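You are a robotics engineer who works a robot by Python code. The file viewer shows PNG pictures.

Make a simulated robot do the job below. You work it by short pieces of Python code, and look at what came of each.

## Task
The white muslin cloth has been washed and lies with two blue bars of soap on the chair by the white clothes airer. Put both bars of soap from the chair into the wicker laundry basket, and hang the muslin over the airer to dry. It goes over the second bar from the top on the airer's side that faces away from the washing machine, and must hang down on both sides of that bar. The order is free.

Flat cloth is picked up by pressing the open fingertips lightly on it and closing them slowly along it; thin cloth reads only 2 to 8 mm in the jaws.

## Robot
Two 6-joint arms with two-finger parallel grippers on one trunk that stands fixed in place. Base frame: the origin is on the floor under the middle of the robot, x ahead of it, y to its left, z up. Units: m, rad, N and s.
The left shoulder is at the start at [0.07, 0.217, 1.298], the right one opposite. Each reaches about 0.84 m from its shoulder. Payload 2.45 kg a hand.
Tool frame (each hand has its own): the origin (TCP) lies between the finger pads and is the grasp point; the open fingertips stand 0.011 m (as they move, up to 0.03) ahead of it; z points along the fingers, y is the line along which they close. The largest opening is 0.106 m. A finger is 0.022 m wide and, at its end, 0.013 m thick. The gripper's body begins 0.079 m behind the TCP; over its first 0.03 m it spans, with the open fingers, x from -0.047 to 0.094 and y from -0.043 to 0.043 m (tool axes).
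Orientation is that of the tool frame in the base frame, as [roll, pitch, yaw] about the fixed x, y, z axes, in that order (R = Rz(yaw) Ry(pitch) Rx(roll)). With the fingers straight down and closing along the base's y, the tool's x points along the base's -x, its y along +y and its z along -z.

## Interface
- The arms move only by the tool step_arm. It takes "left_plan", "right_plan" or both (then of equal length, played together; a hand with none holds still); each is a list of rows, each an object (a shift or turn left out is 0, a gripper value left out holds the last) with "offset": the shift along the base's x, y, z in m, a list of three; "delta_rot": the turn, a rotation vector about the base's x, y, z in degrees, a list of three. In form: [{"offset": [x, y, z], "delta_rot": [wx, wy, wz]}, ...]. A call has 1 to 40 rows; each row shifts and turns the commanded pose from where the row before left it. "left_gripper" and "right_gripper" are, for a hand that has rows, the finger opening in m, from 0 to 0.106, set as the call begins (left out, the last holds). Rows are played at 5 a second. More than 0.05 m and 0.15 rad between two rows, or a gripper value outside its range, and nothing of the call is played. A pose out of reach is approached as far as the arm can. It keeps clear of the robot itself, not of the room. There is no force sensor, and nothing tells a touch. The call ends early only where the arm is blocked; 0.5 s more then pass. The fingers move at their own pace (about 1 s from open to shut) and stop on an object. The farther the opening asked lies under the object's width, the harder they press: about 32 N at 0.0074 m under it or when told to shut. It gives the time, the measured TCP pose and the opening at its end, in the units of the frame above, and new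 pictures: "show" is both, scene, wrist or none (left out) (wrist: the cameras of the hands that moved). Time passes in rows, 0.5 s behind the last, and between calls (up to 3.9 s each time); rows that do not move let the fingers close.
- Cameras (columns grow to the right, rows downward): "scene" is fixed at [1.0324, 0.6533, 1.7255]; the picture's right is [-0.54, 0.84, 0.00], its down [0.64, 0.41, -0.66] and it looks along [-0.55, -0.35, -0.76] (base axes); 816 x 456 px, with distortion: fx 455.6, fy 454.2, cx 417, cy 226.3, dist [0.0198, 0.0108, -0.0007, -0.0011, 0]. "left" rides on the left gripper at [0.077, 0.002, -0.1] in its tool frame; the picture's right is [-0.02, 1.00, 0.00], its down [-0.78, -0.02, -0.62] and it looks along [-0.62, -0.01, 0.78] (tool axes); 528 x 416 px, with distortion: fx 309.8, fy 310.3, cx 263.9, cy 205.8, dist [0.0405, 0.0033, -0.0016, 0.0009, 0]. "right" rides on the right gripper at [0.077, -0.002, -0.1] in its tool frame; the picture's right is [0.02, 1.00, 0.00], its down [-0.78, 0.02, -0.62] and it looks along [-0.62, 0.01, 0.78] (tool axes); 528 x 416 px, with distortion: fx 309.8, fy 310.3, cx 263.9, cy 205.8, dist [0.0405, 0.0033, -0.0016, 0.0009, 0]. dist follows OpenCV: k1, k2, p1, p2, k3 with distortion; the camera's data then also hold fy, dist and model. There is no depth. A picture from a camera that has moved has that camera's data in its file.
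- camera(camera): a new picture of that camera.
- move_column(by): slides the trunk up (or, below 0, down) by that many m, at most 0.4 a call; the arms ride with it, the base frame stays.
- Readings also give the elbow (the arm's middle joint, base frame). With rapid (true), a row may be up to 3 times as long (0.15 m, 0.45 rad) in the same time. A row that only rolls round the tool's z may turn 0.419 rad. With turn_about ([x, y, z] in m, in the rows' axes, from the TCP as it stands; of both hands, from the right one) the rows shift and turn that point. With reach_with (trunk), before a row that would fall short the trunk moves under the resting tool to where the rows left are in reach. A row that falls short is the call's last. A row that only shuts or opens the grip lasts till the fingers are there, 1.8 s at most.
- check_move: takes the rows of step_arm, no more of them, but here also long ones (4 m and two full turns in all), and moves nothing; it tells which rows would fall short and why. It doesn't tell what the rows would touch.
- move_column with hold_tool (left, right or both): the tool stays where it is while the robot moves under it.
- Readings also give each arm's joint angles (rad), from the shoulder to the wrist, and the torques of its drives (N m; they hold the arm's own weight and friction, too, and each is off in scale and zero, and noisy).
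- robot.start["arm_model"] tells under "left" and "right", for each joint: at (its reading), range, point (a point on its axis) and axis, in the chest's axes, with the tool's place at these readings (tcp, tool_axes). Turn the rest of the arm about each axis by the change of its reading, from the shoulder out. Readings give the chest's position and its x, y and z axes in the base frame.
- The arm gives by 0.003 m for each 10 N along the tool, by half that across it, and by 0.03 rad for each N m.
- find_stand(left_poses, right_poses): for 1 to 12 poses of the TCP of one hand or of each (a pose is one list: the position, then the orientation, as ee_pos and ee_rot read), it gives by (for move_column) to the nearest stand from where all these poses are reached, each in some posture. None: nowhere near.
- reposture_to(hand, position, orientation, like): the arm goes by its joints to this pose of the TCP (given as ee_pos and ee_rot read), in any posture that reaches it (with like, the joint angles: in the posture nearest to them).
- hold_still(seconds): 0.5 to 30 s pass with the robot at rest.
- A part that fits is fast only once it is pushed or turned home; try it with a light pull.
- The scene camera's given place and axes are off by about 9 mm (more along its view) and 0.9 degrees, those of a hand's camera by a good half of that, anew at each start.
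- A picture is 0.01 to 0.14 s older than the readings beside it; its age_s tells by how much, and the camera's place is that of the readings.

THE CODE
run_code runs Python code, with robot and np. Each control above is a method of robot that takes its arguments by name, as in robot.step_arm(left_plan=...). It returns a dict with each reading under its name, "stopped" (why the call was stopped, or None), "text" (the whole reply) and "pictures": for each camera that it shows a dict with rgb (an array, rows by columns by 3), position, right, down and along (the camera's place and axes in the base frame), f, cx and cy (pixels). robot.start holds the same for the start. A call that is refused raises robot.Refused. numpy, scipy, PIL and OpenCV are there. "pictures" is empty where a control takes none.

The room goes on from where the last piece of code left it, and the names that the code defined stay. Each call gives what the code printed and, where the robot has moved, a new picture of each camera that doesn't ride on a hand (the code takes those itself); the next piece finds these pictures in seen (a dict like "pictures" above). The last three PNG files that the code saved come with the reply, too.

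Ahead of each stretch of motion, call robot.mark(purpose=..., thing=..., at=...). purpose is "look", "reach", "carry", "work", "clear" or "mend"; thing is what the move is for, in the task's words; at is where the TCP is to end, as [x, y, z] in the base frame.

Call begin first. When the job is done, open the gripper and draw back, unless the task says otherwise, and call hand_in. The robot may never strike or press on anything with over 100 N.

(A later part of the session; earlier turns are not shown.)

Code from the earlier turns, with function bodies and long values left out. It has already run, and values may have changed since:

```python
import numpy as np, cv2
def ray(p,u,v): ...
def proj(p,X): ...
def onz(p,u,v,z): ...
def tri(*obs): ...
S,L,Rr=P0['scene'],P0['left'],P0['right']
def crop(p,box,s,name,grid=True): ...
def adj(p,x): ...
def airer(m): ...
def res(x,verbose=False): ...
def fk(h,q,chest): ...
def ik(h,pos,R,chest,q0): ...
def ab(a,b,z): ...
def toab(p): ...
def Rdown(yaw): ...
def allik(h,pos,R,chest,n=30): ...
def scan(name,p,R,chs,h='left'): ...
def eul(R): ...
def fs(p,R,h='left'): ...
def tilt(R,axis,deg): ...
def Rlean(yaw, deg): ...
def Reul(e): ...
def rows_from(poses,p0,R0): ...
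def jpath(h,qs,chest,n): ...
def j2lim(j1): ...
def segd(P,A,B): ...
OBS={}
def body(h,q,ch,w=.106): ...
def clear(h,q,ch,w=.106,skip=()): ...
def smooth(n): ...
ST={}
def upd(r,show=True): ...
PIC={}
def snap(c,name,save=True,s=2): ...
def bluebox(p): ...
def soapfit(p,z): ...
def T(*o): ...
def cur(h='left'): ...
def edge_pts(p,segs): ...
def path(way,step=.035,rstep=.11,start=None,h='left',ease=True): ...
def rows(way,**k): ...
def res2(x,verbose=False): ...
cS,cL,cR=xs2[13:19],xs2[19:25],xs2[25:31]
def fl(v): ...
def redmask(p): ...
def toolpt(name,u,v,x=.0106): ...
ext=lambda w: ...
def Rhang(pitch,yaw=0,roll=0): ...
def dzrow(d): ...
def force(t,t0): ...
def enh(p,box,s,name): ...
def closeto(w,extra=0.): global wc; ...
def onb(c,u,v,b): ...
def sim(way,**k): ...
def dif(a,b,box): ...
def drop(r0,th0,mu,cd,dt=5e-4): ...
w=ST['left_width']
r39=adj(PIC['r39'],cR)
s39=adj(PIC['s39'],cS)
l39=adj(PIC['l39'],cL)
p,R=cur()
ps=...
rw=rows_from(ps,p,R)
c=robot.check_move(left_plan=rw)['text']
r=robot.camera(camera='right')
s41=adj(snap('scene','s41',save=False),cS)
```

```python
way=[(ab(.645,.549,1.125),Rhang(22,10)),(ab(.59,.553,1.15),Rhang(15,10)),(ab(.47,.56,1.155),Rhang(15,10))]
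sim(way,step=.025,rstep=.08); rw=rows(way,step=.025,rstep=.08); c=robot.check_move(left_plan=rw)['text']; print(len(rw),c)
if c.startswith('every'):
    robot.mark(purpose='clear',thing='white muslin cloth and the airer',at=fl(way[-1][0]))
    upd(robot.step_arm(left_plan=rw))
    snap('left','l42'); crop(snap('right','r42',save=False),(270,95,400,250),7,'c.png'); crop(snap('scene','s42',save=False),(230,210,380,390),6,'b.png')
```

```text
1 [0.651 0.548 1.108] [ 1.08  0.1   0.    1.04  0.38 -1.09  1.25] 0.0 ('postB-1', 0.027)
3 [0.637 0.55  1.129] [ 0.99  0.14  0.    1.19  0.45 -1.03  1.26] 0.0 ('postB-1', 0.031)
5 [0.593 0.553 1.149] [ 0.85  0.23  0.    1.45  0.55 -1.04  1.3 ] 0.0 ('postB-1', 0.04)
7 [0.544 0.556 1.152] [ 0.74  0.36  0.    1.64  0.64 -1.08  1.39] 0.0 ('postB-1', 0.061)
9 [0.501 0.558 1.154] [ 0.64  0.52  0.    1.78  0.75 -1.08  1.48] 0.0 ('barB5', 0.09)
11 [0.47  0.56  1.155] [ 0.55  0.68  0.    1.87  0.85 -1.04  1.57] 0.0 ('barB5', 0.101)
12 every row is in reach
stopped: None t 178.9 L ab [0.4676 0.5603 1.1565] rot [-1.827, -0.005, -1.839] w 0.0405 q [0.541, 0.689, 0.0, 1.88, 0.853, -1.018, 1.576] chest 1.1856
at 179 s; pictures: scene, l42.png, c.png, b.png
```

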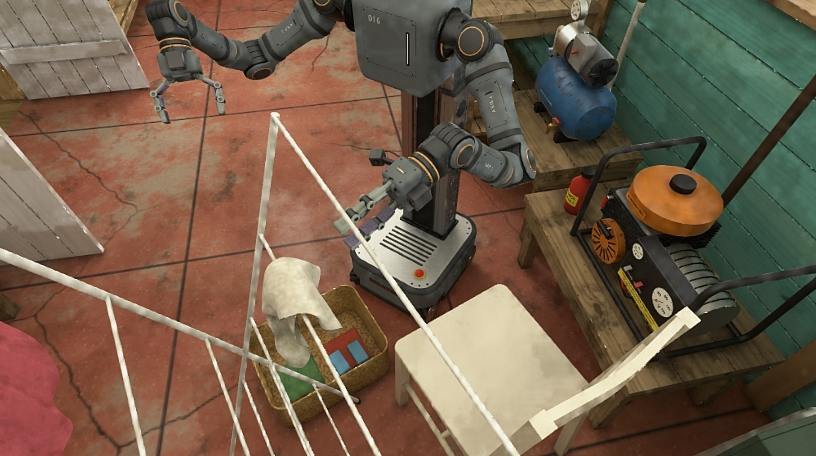

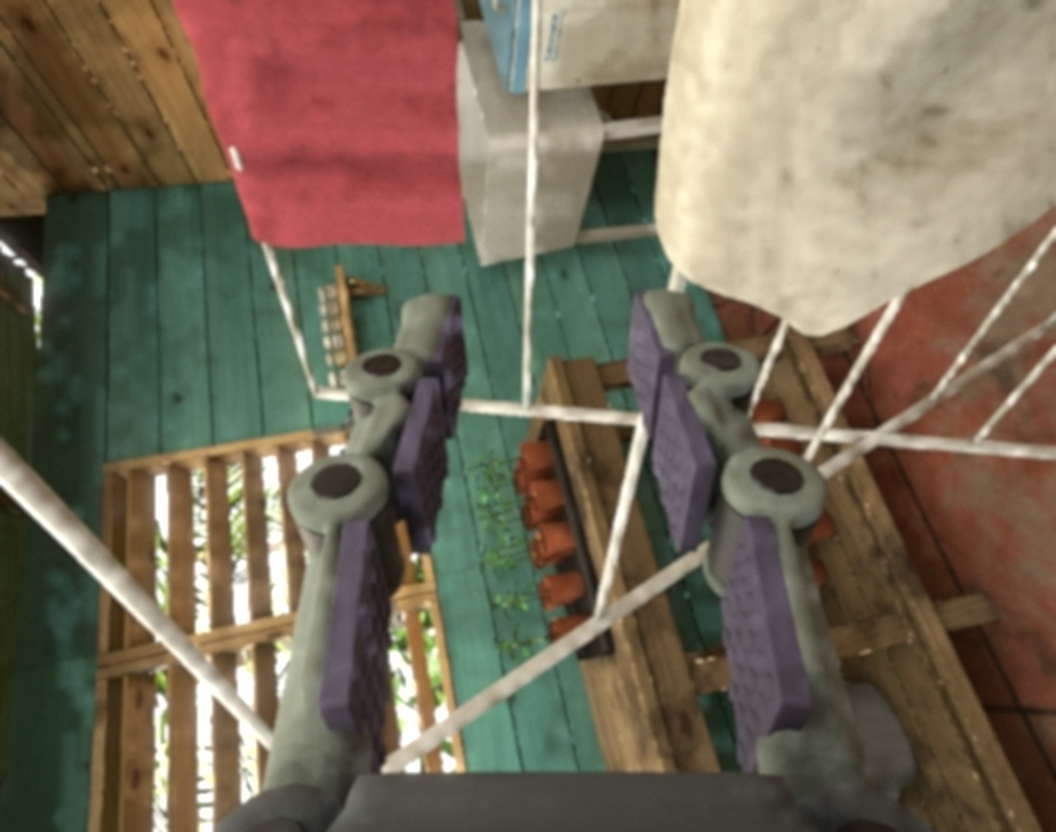

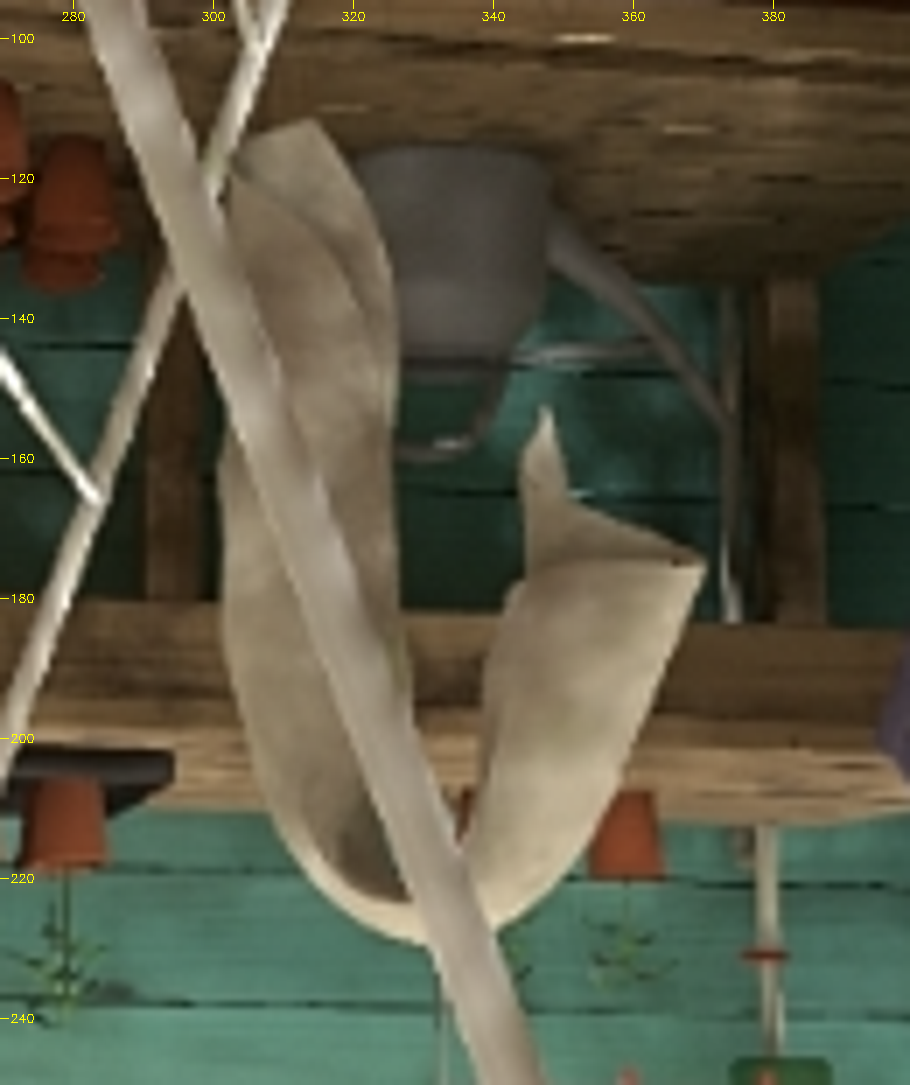

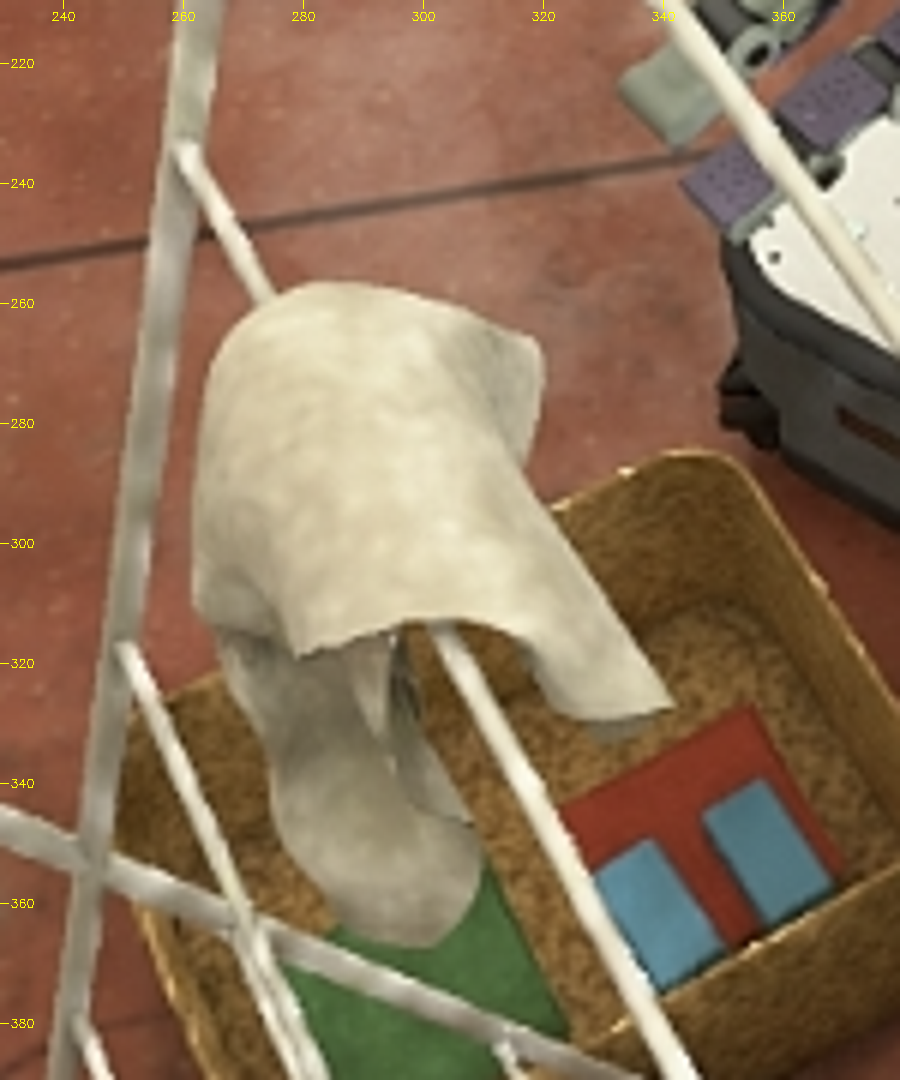

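```python
r42=adj(PIC['r42'],cR); s42=adj(PIC['s42'],cS); l42=adj(PIC['l42'],cL)
print('near C4',T((r42,347.5,152.5),(s42,330,333)),T((r42,347.5,152.5),(s42,341.5,327)))
print('near C3',T((r42,370,176),(s42,319,267)),T((r42,370,176),(s42,341.5,327)))
print('far end',T((r42,314,111.5),(s42,301,367)),T((r42,303,117),(s42,290,365)))
def onbar(c,u,v):
    A,B,_=OBS['barB4']; Q=np.array([A+(B-A)*s for s in np.linspace(0,1,600)]); i=np.argmin(np.linalg.norm(proj(c,Q)-[u,v],axis=1)); return toab(Q[i]),proj(c,Q[i])
print(onbar(s42,273,260),onbar(s42,302,313)); print(proj(r42,ab(.595,.5,1.0566)))
print('airer shift px',dif(S,PIC['s42'],(255,100,295,140)),dif(S,PIC['s42'],(85,280,130,325)),'chair',dif(S,PIC['s42'],(660,295,715,350)),dif(S,PIC['s42'],(385,330,420,410)),'basket',dif(S,PIC['s42'],(335,275,385,320)))
```

```text
near C4 (array([0.5581, 0.5784, 0.9084]), [0.001, 0.001]) (array([0.5459, 0.5801, 0.9097]), [0.0133, 0.0133])
near C3 (array([0.5234, 0.4769, 0.9844]), [0.0014, 0.0014]) (array([0.5254, 0.6017, 0.9545]), [0.0134, 0.0134])
far end (array([0.63  , 0.5658, 0.8151]), [0.0004, 0.0004]) (array([0.6504, 0.5568, 0.8294]), [0.0024, 0.0024])
(array([0.5953, 0.4715, 1.0566]), array([[274.372 , 259.2658]])) (array([0.5948, 0.6012, 1.0566]), array([[303.2973, 312.1186]]))
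[[330.4264 217.7618]]
airer shift px [-0.12  0.08] [0.67 0.5 ] chair [0.04 0.02] [0. 0.] basket [0.04 0.22]
at 179 s; pictures: none, as the robot has not moved
```

```python
way=[(ab(.385,.535,1.135),Rhang(28,10))]
sim(way,step=.02,rstep=.06); rw=rows(way,step=.02,rstep=.06); c=robot.check_move(left_plan=rw)['text']; print(len(rw),c)
if c.startswith('every'):
    robot.mark(purpose='clear',thing='white muslin cloth and the airer',at=fl(way[-1][0]))
    upd(robot.step_arm(left_plan=rw,left_gripper=.106))
    upd(robot.hold_still(seconds=4))
    crop(snap('right','r43',save=False),(270,95,400,250),7,'c.png'); snap('scene','s43')
    print('cloth shift px',dif(PIC['r42'],PIC['r43'],(335,145,380,200)),dif(PIC['s42'],PIC['s43'],(265,255,330,370)))
```

```text
1 [0.443 0.553 1.15 ] [ 0.49  0.81  0.    1.96  0.91 -1.06  1.66] 0.0 ('barB5', 0.12)
3 [0.41  0.543 1.141] [ 0.4   1.03  0.    2.05  1.03 -1.04  1.79] 0.0 ('barB5', 0.147)
5 [0.385 0.535 1.135] [ 0.28  1.33  0.    2.11  1.18 -0.9   1.92] 0.0 ('barB5', 0.168)
6 every row is in reach
stopped: None t 181.3 L ab [0.3843 0.537  1.134 ] rot [-2.062, 0.004, -1.845] w 0.1057 q [0.281, 1.299, 0.0, 2.107, 1.166, -0.913, 1.902] chest 1.1901
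stopped: None t 185.3 L ab [0.3844 0.5361 1.1347] rot [-2.063, 0.002, -1.849] w 0.1057 q [0.272, 1.318, 0.0, 2.108, 1.175, -0.895, 1.909] chest 1.1901
cloth shift px [0.42 0.18] [-0.01 -0.02]
at 185 s; pictures: scene, c.png, s43.png
```

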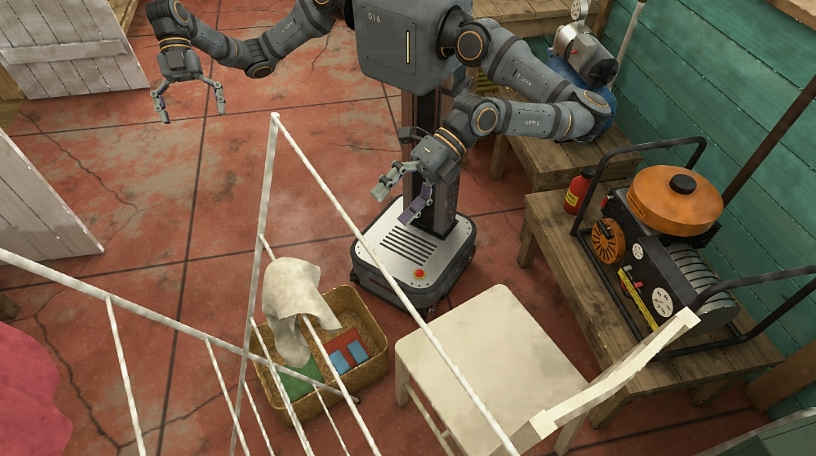

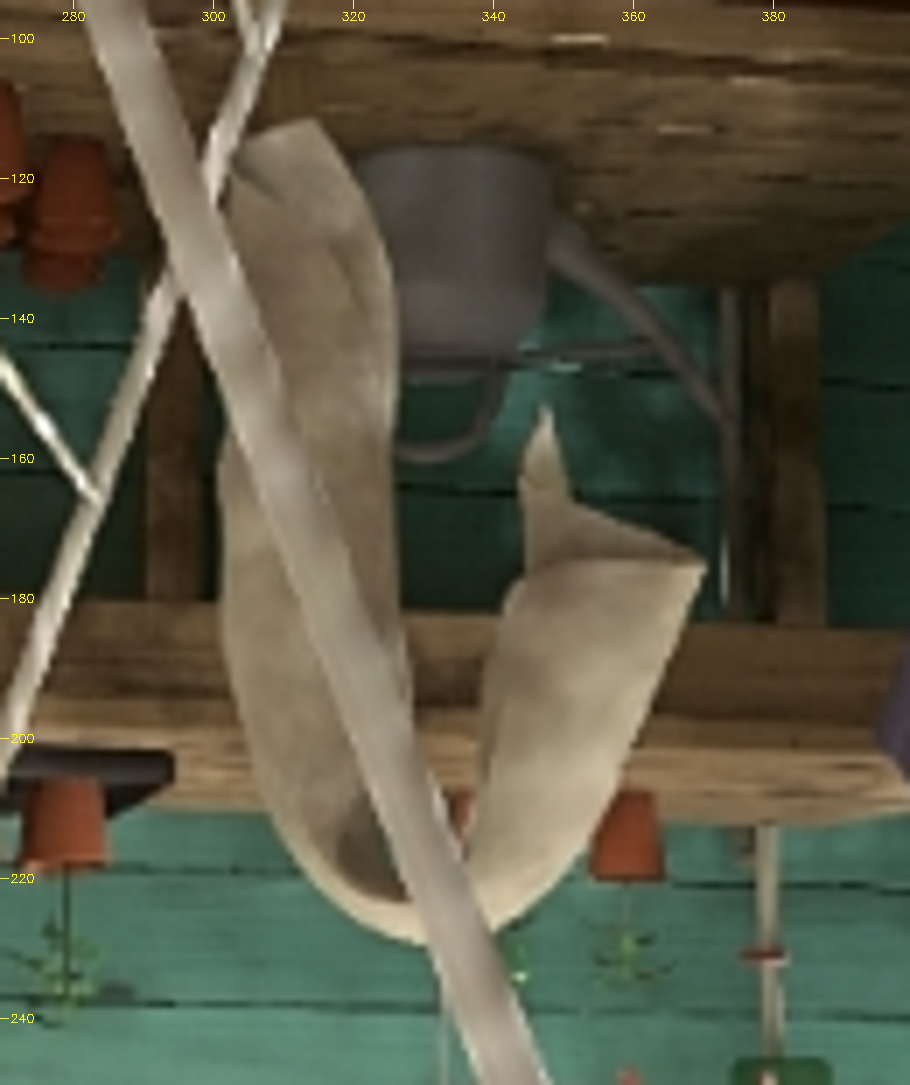

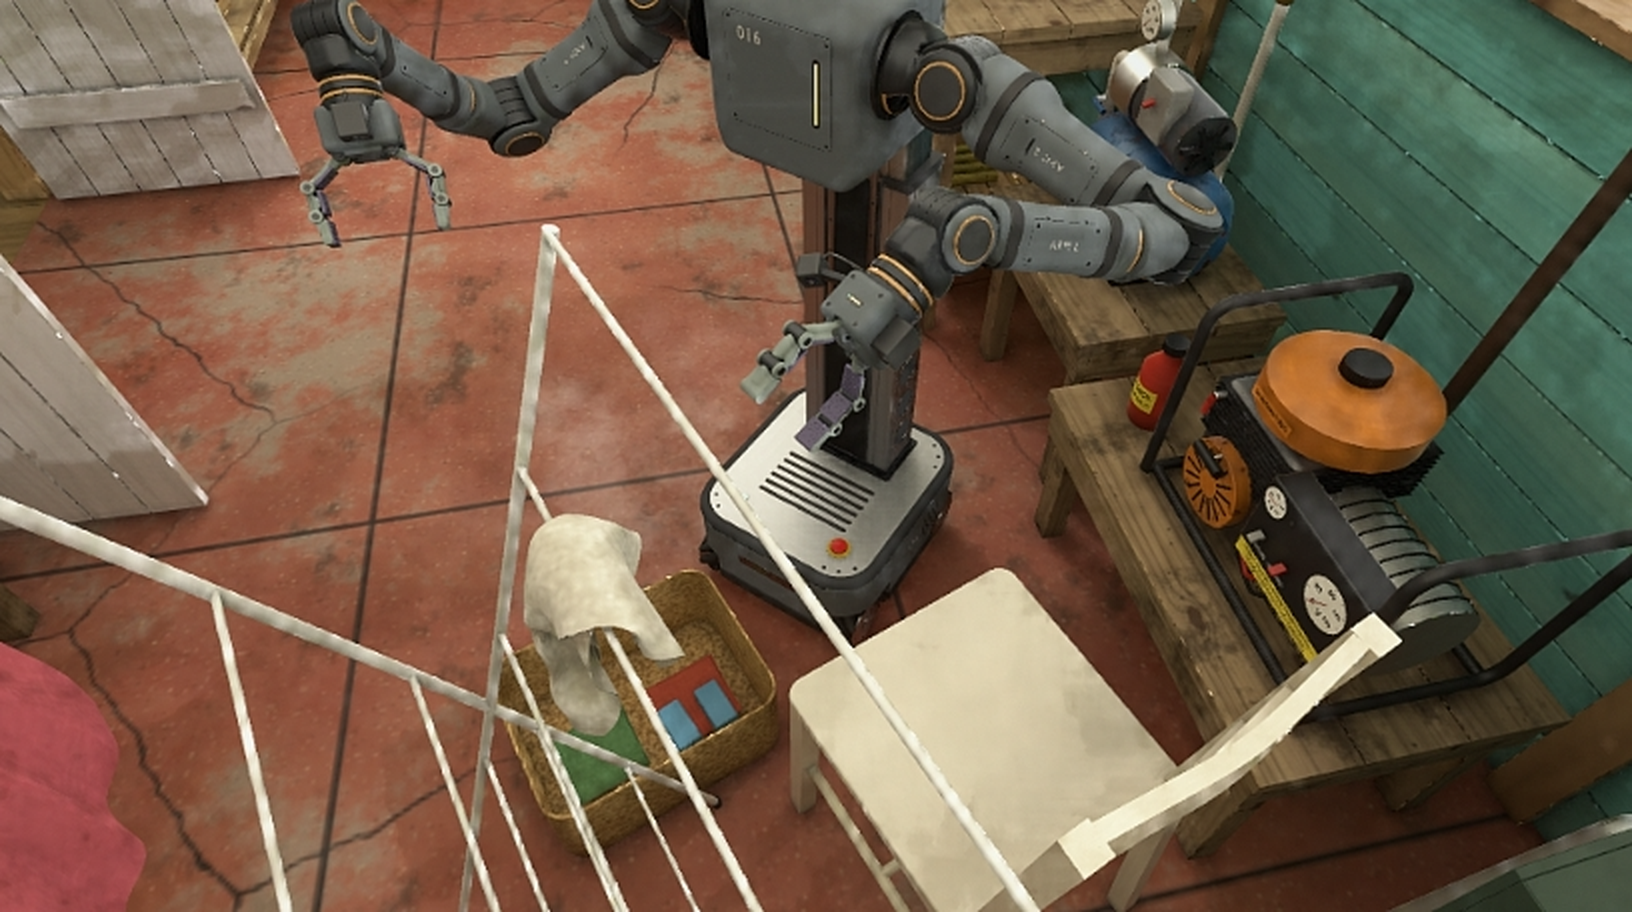

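Request:
hand_in()

```text
Handed in.
```

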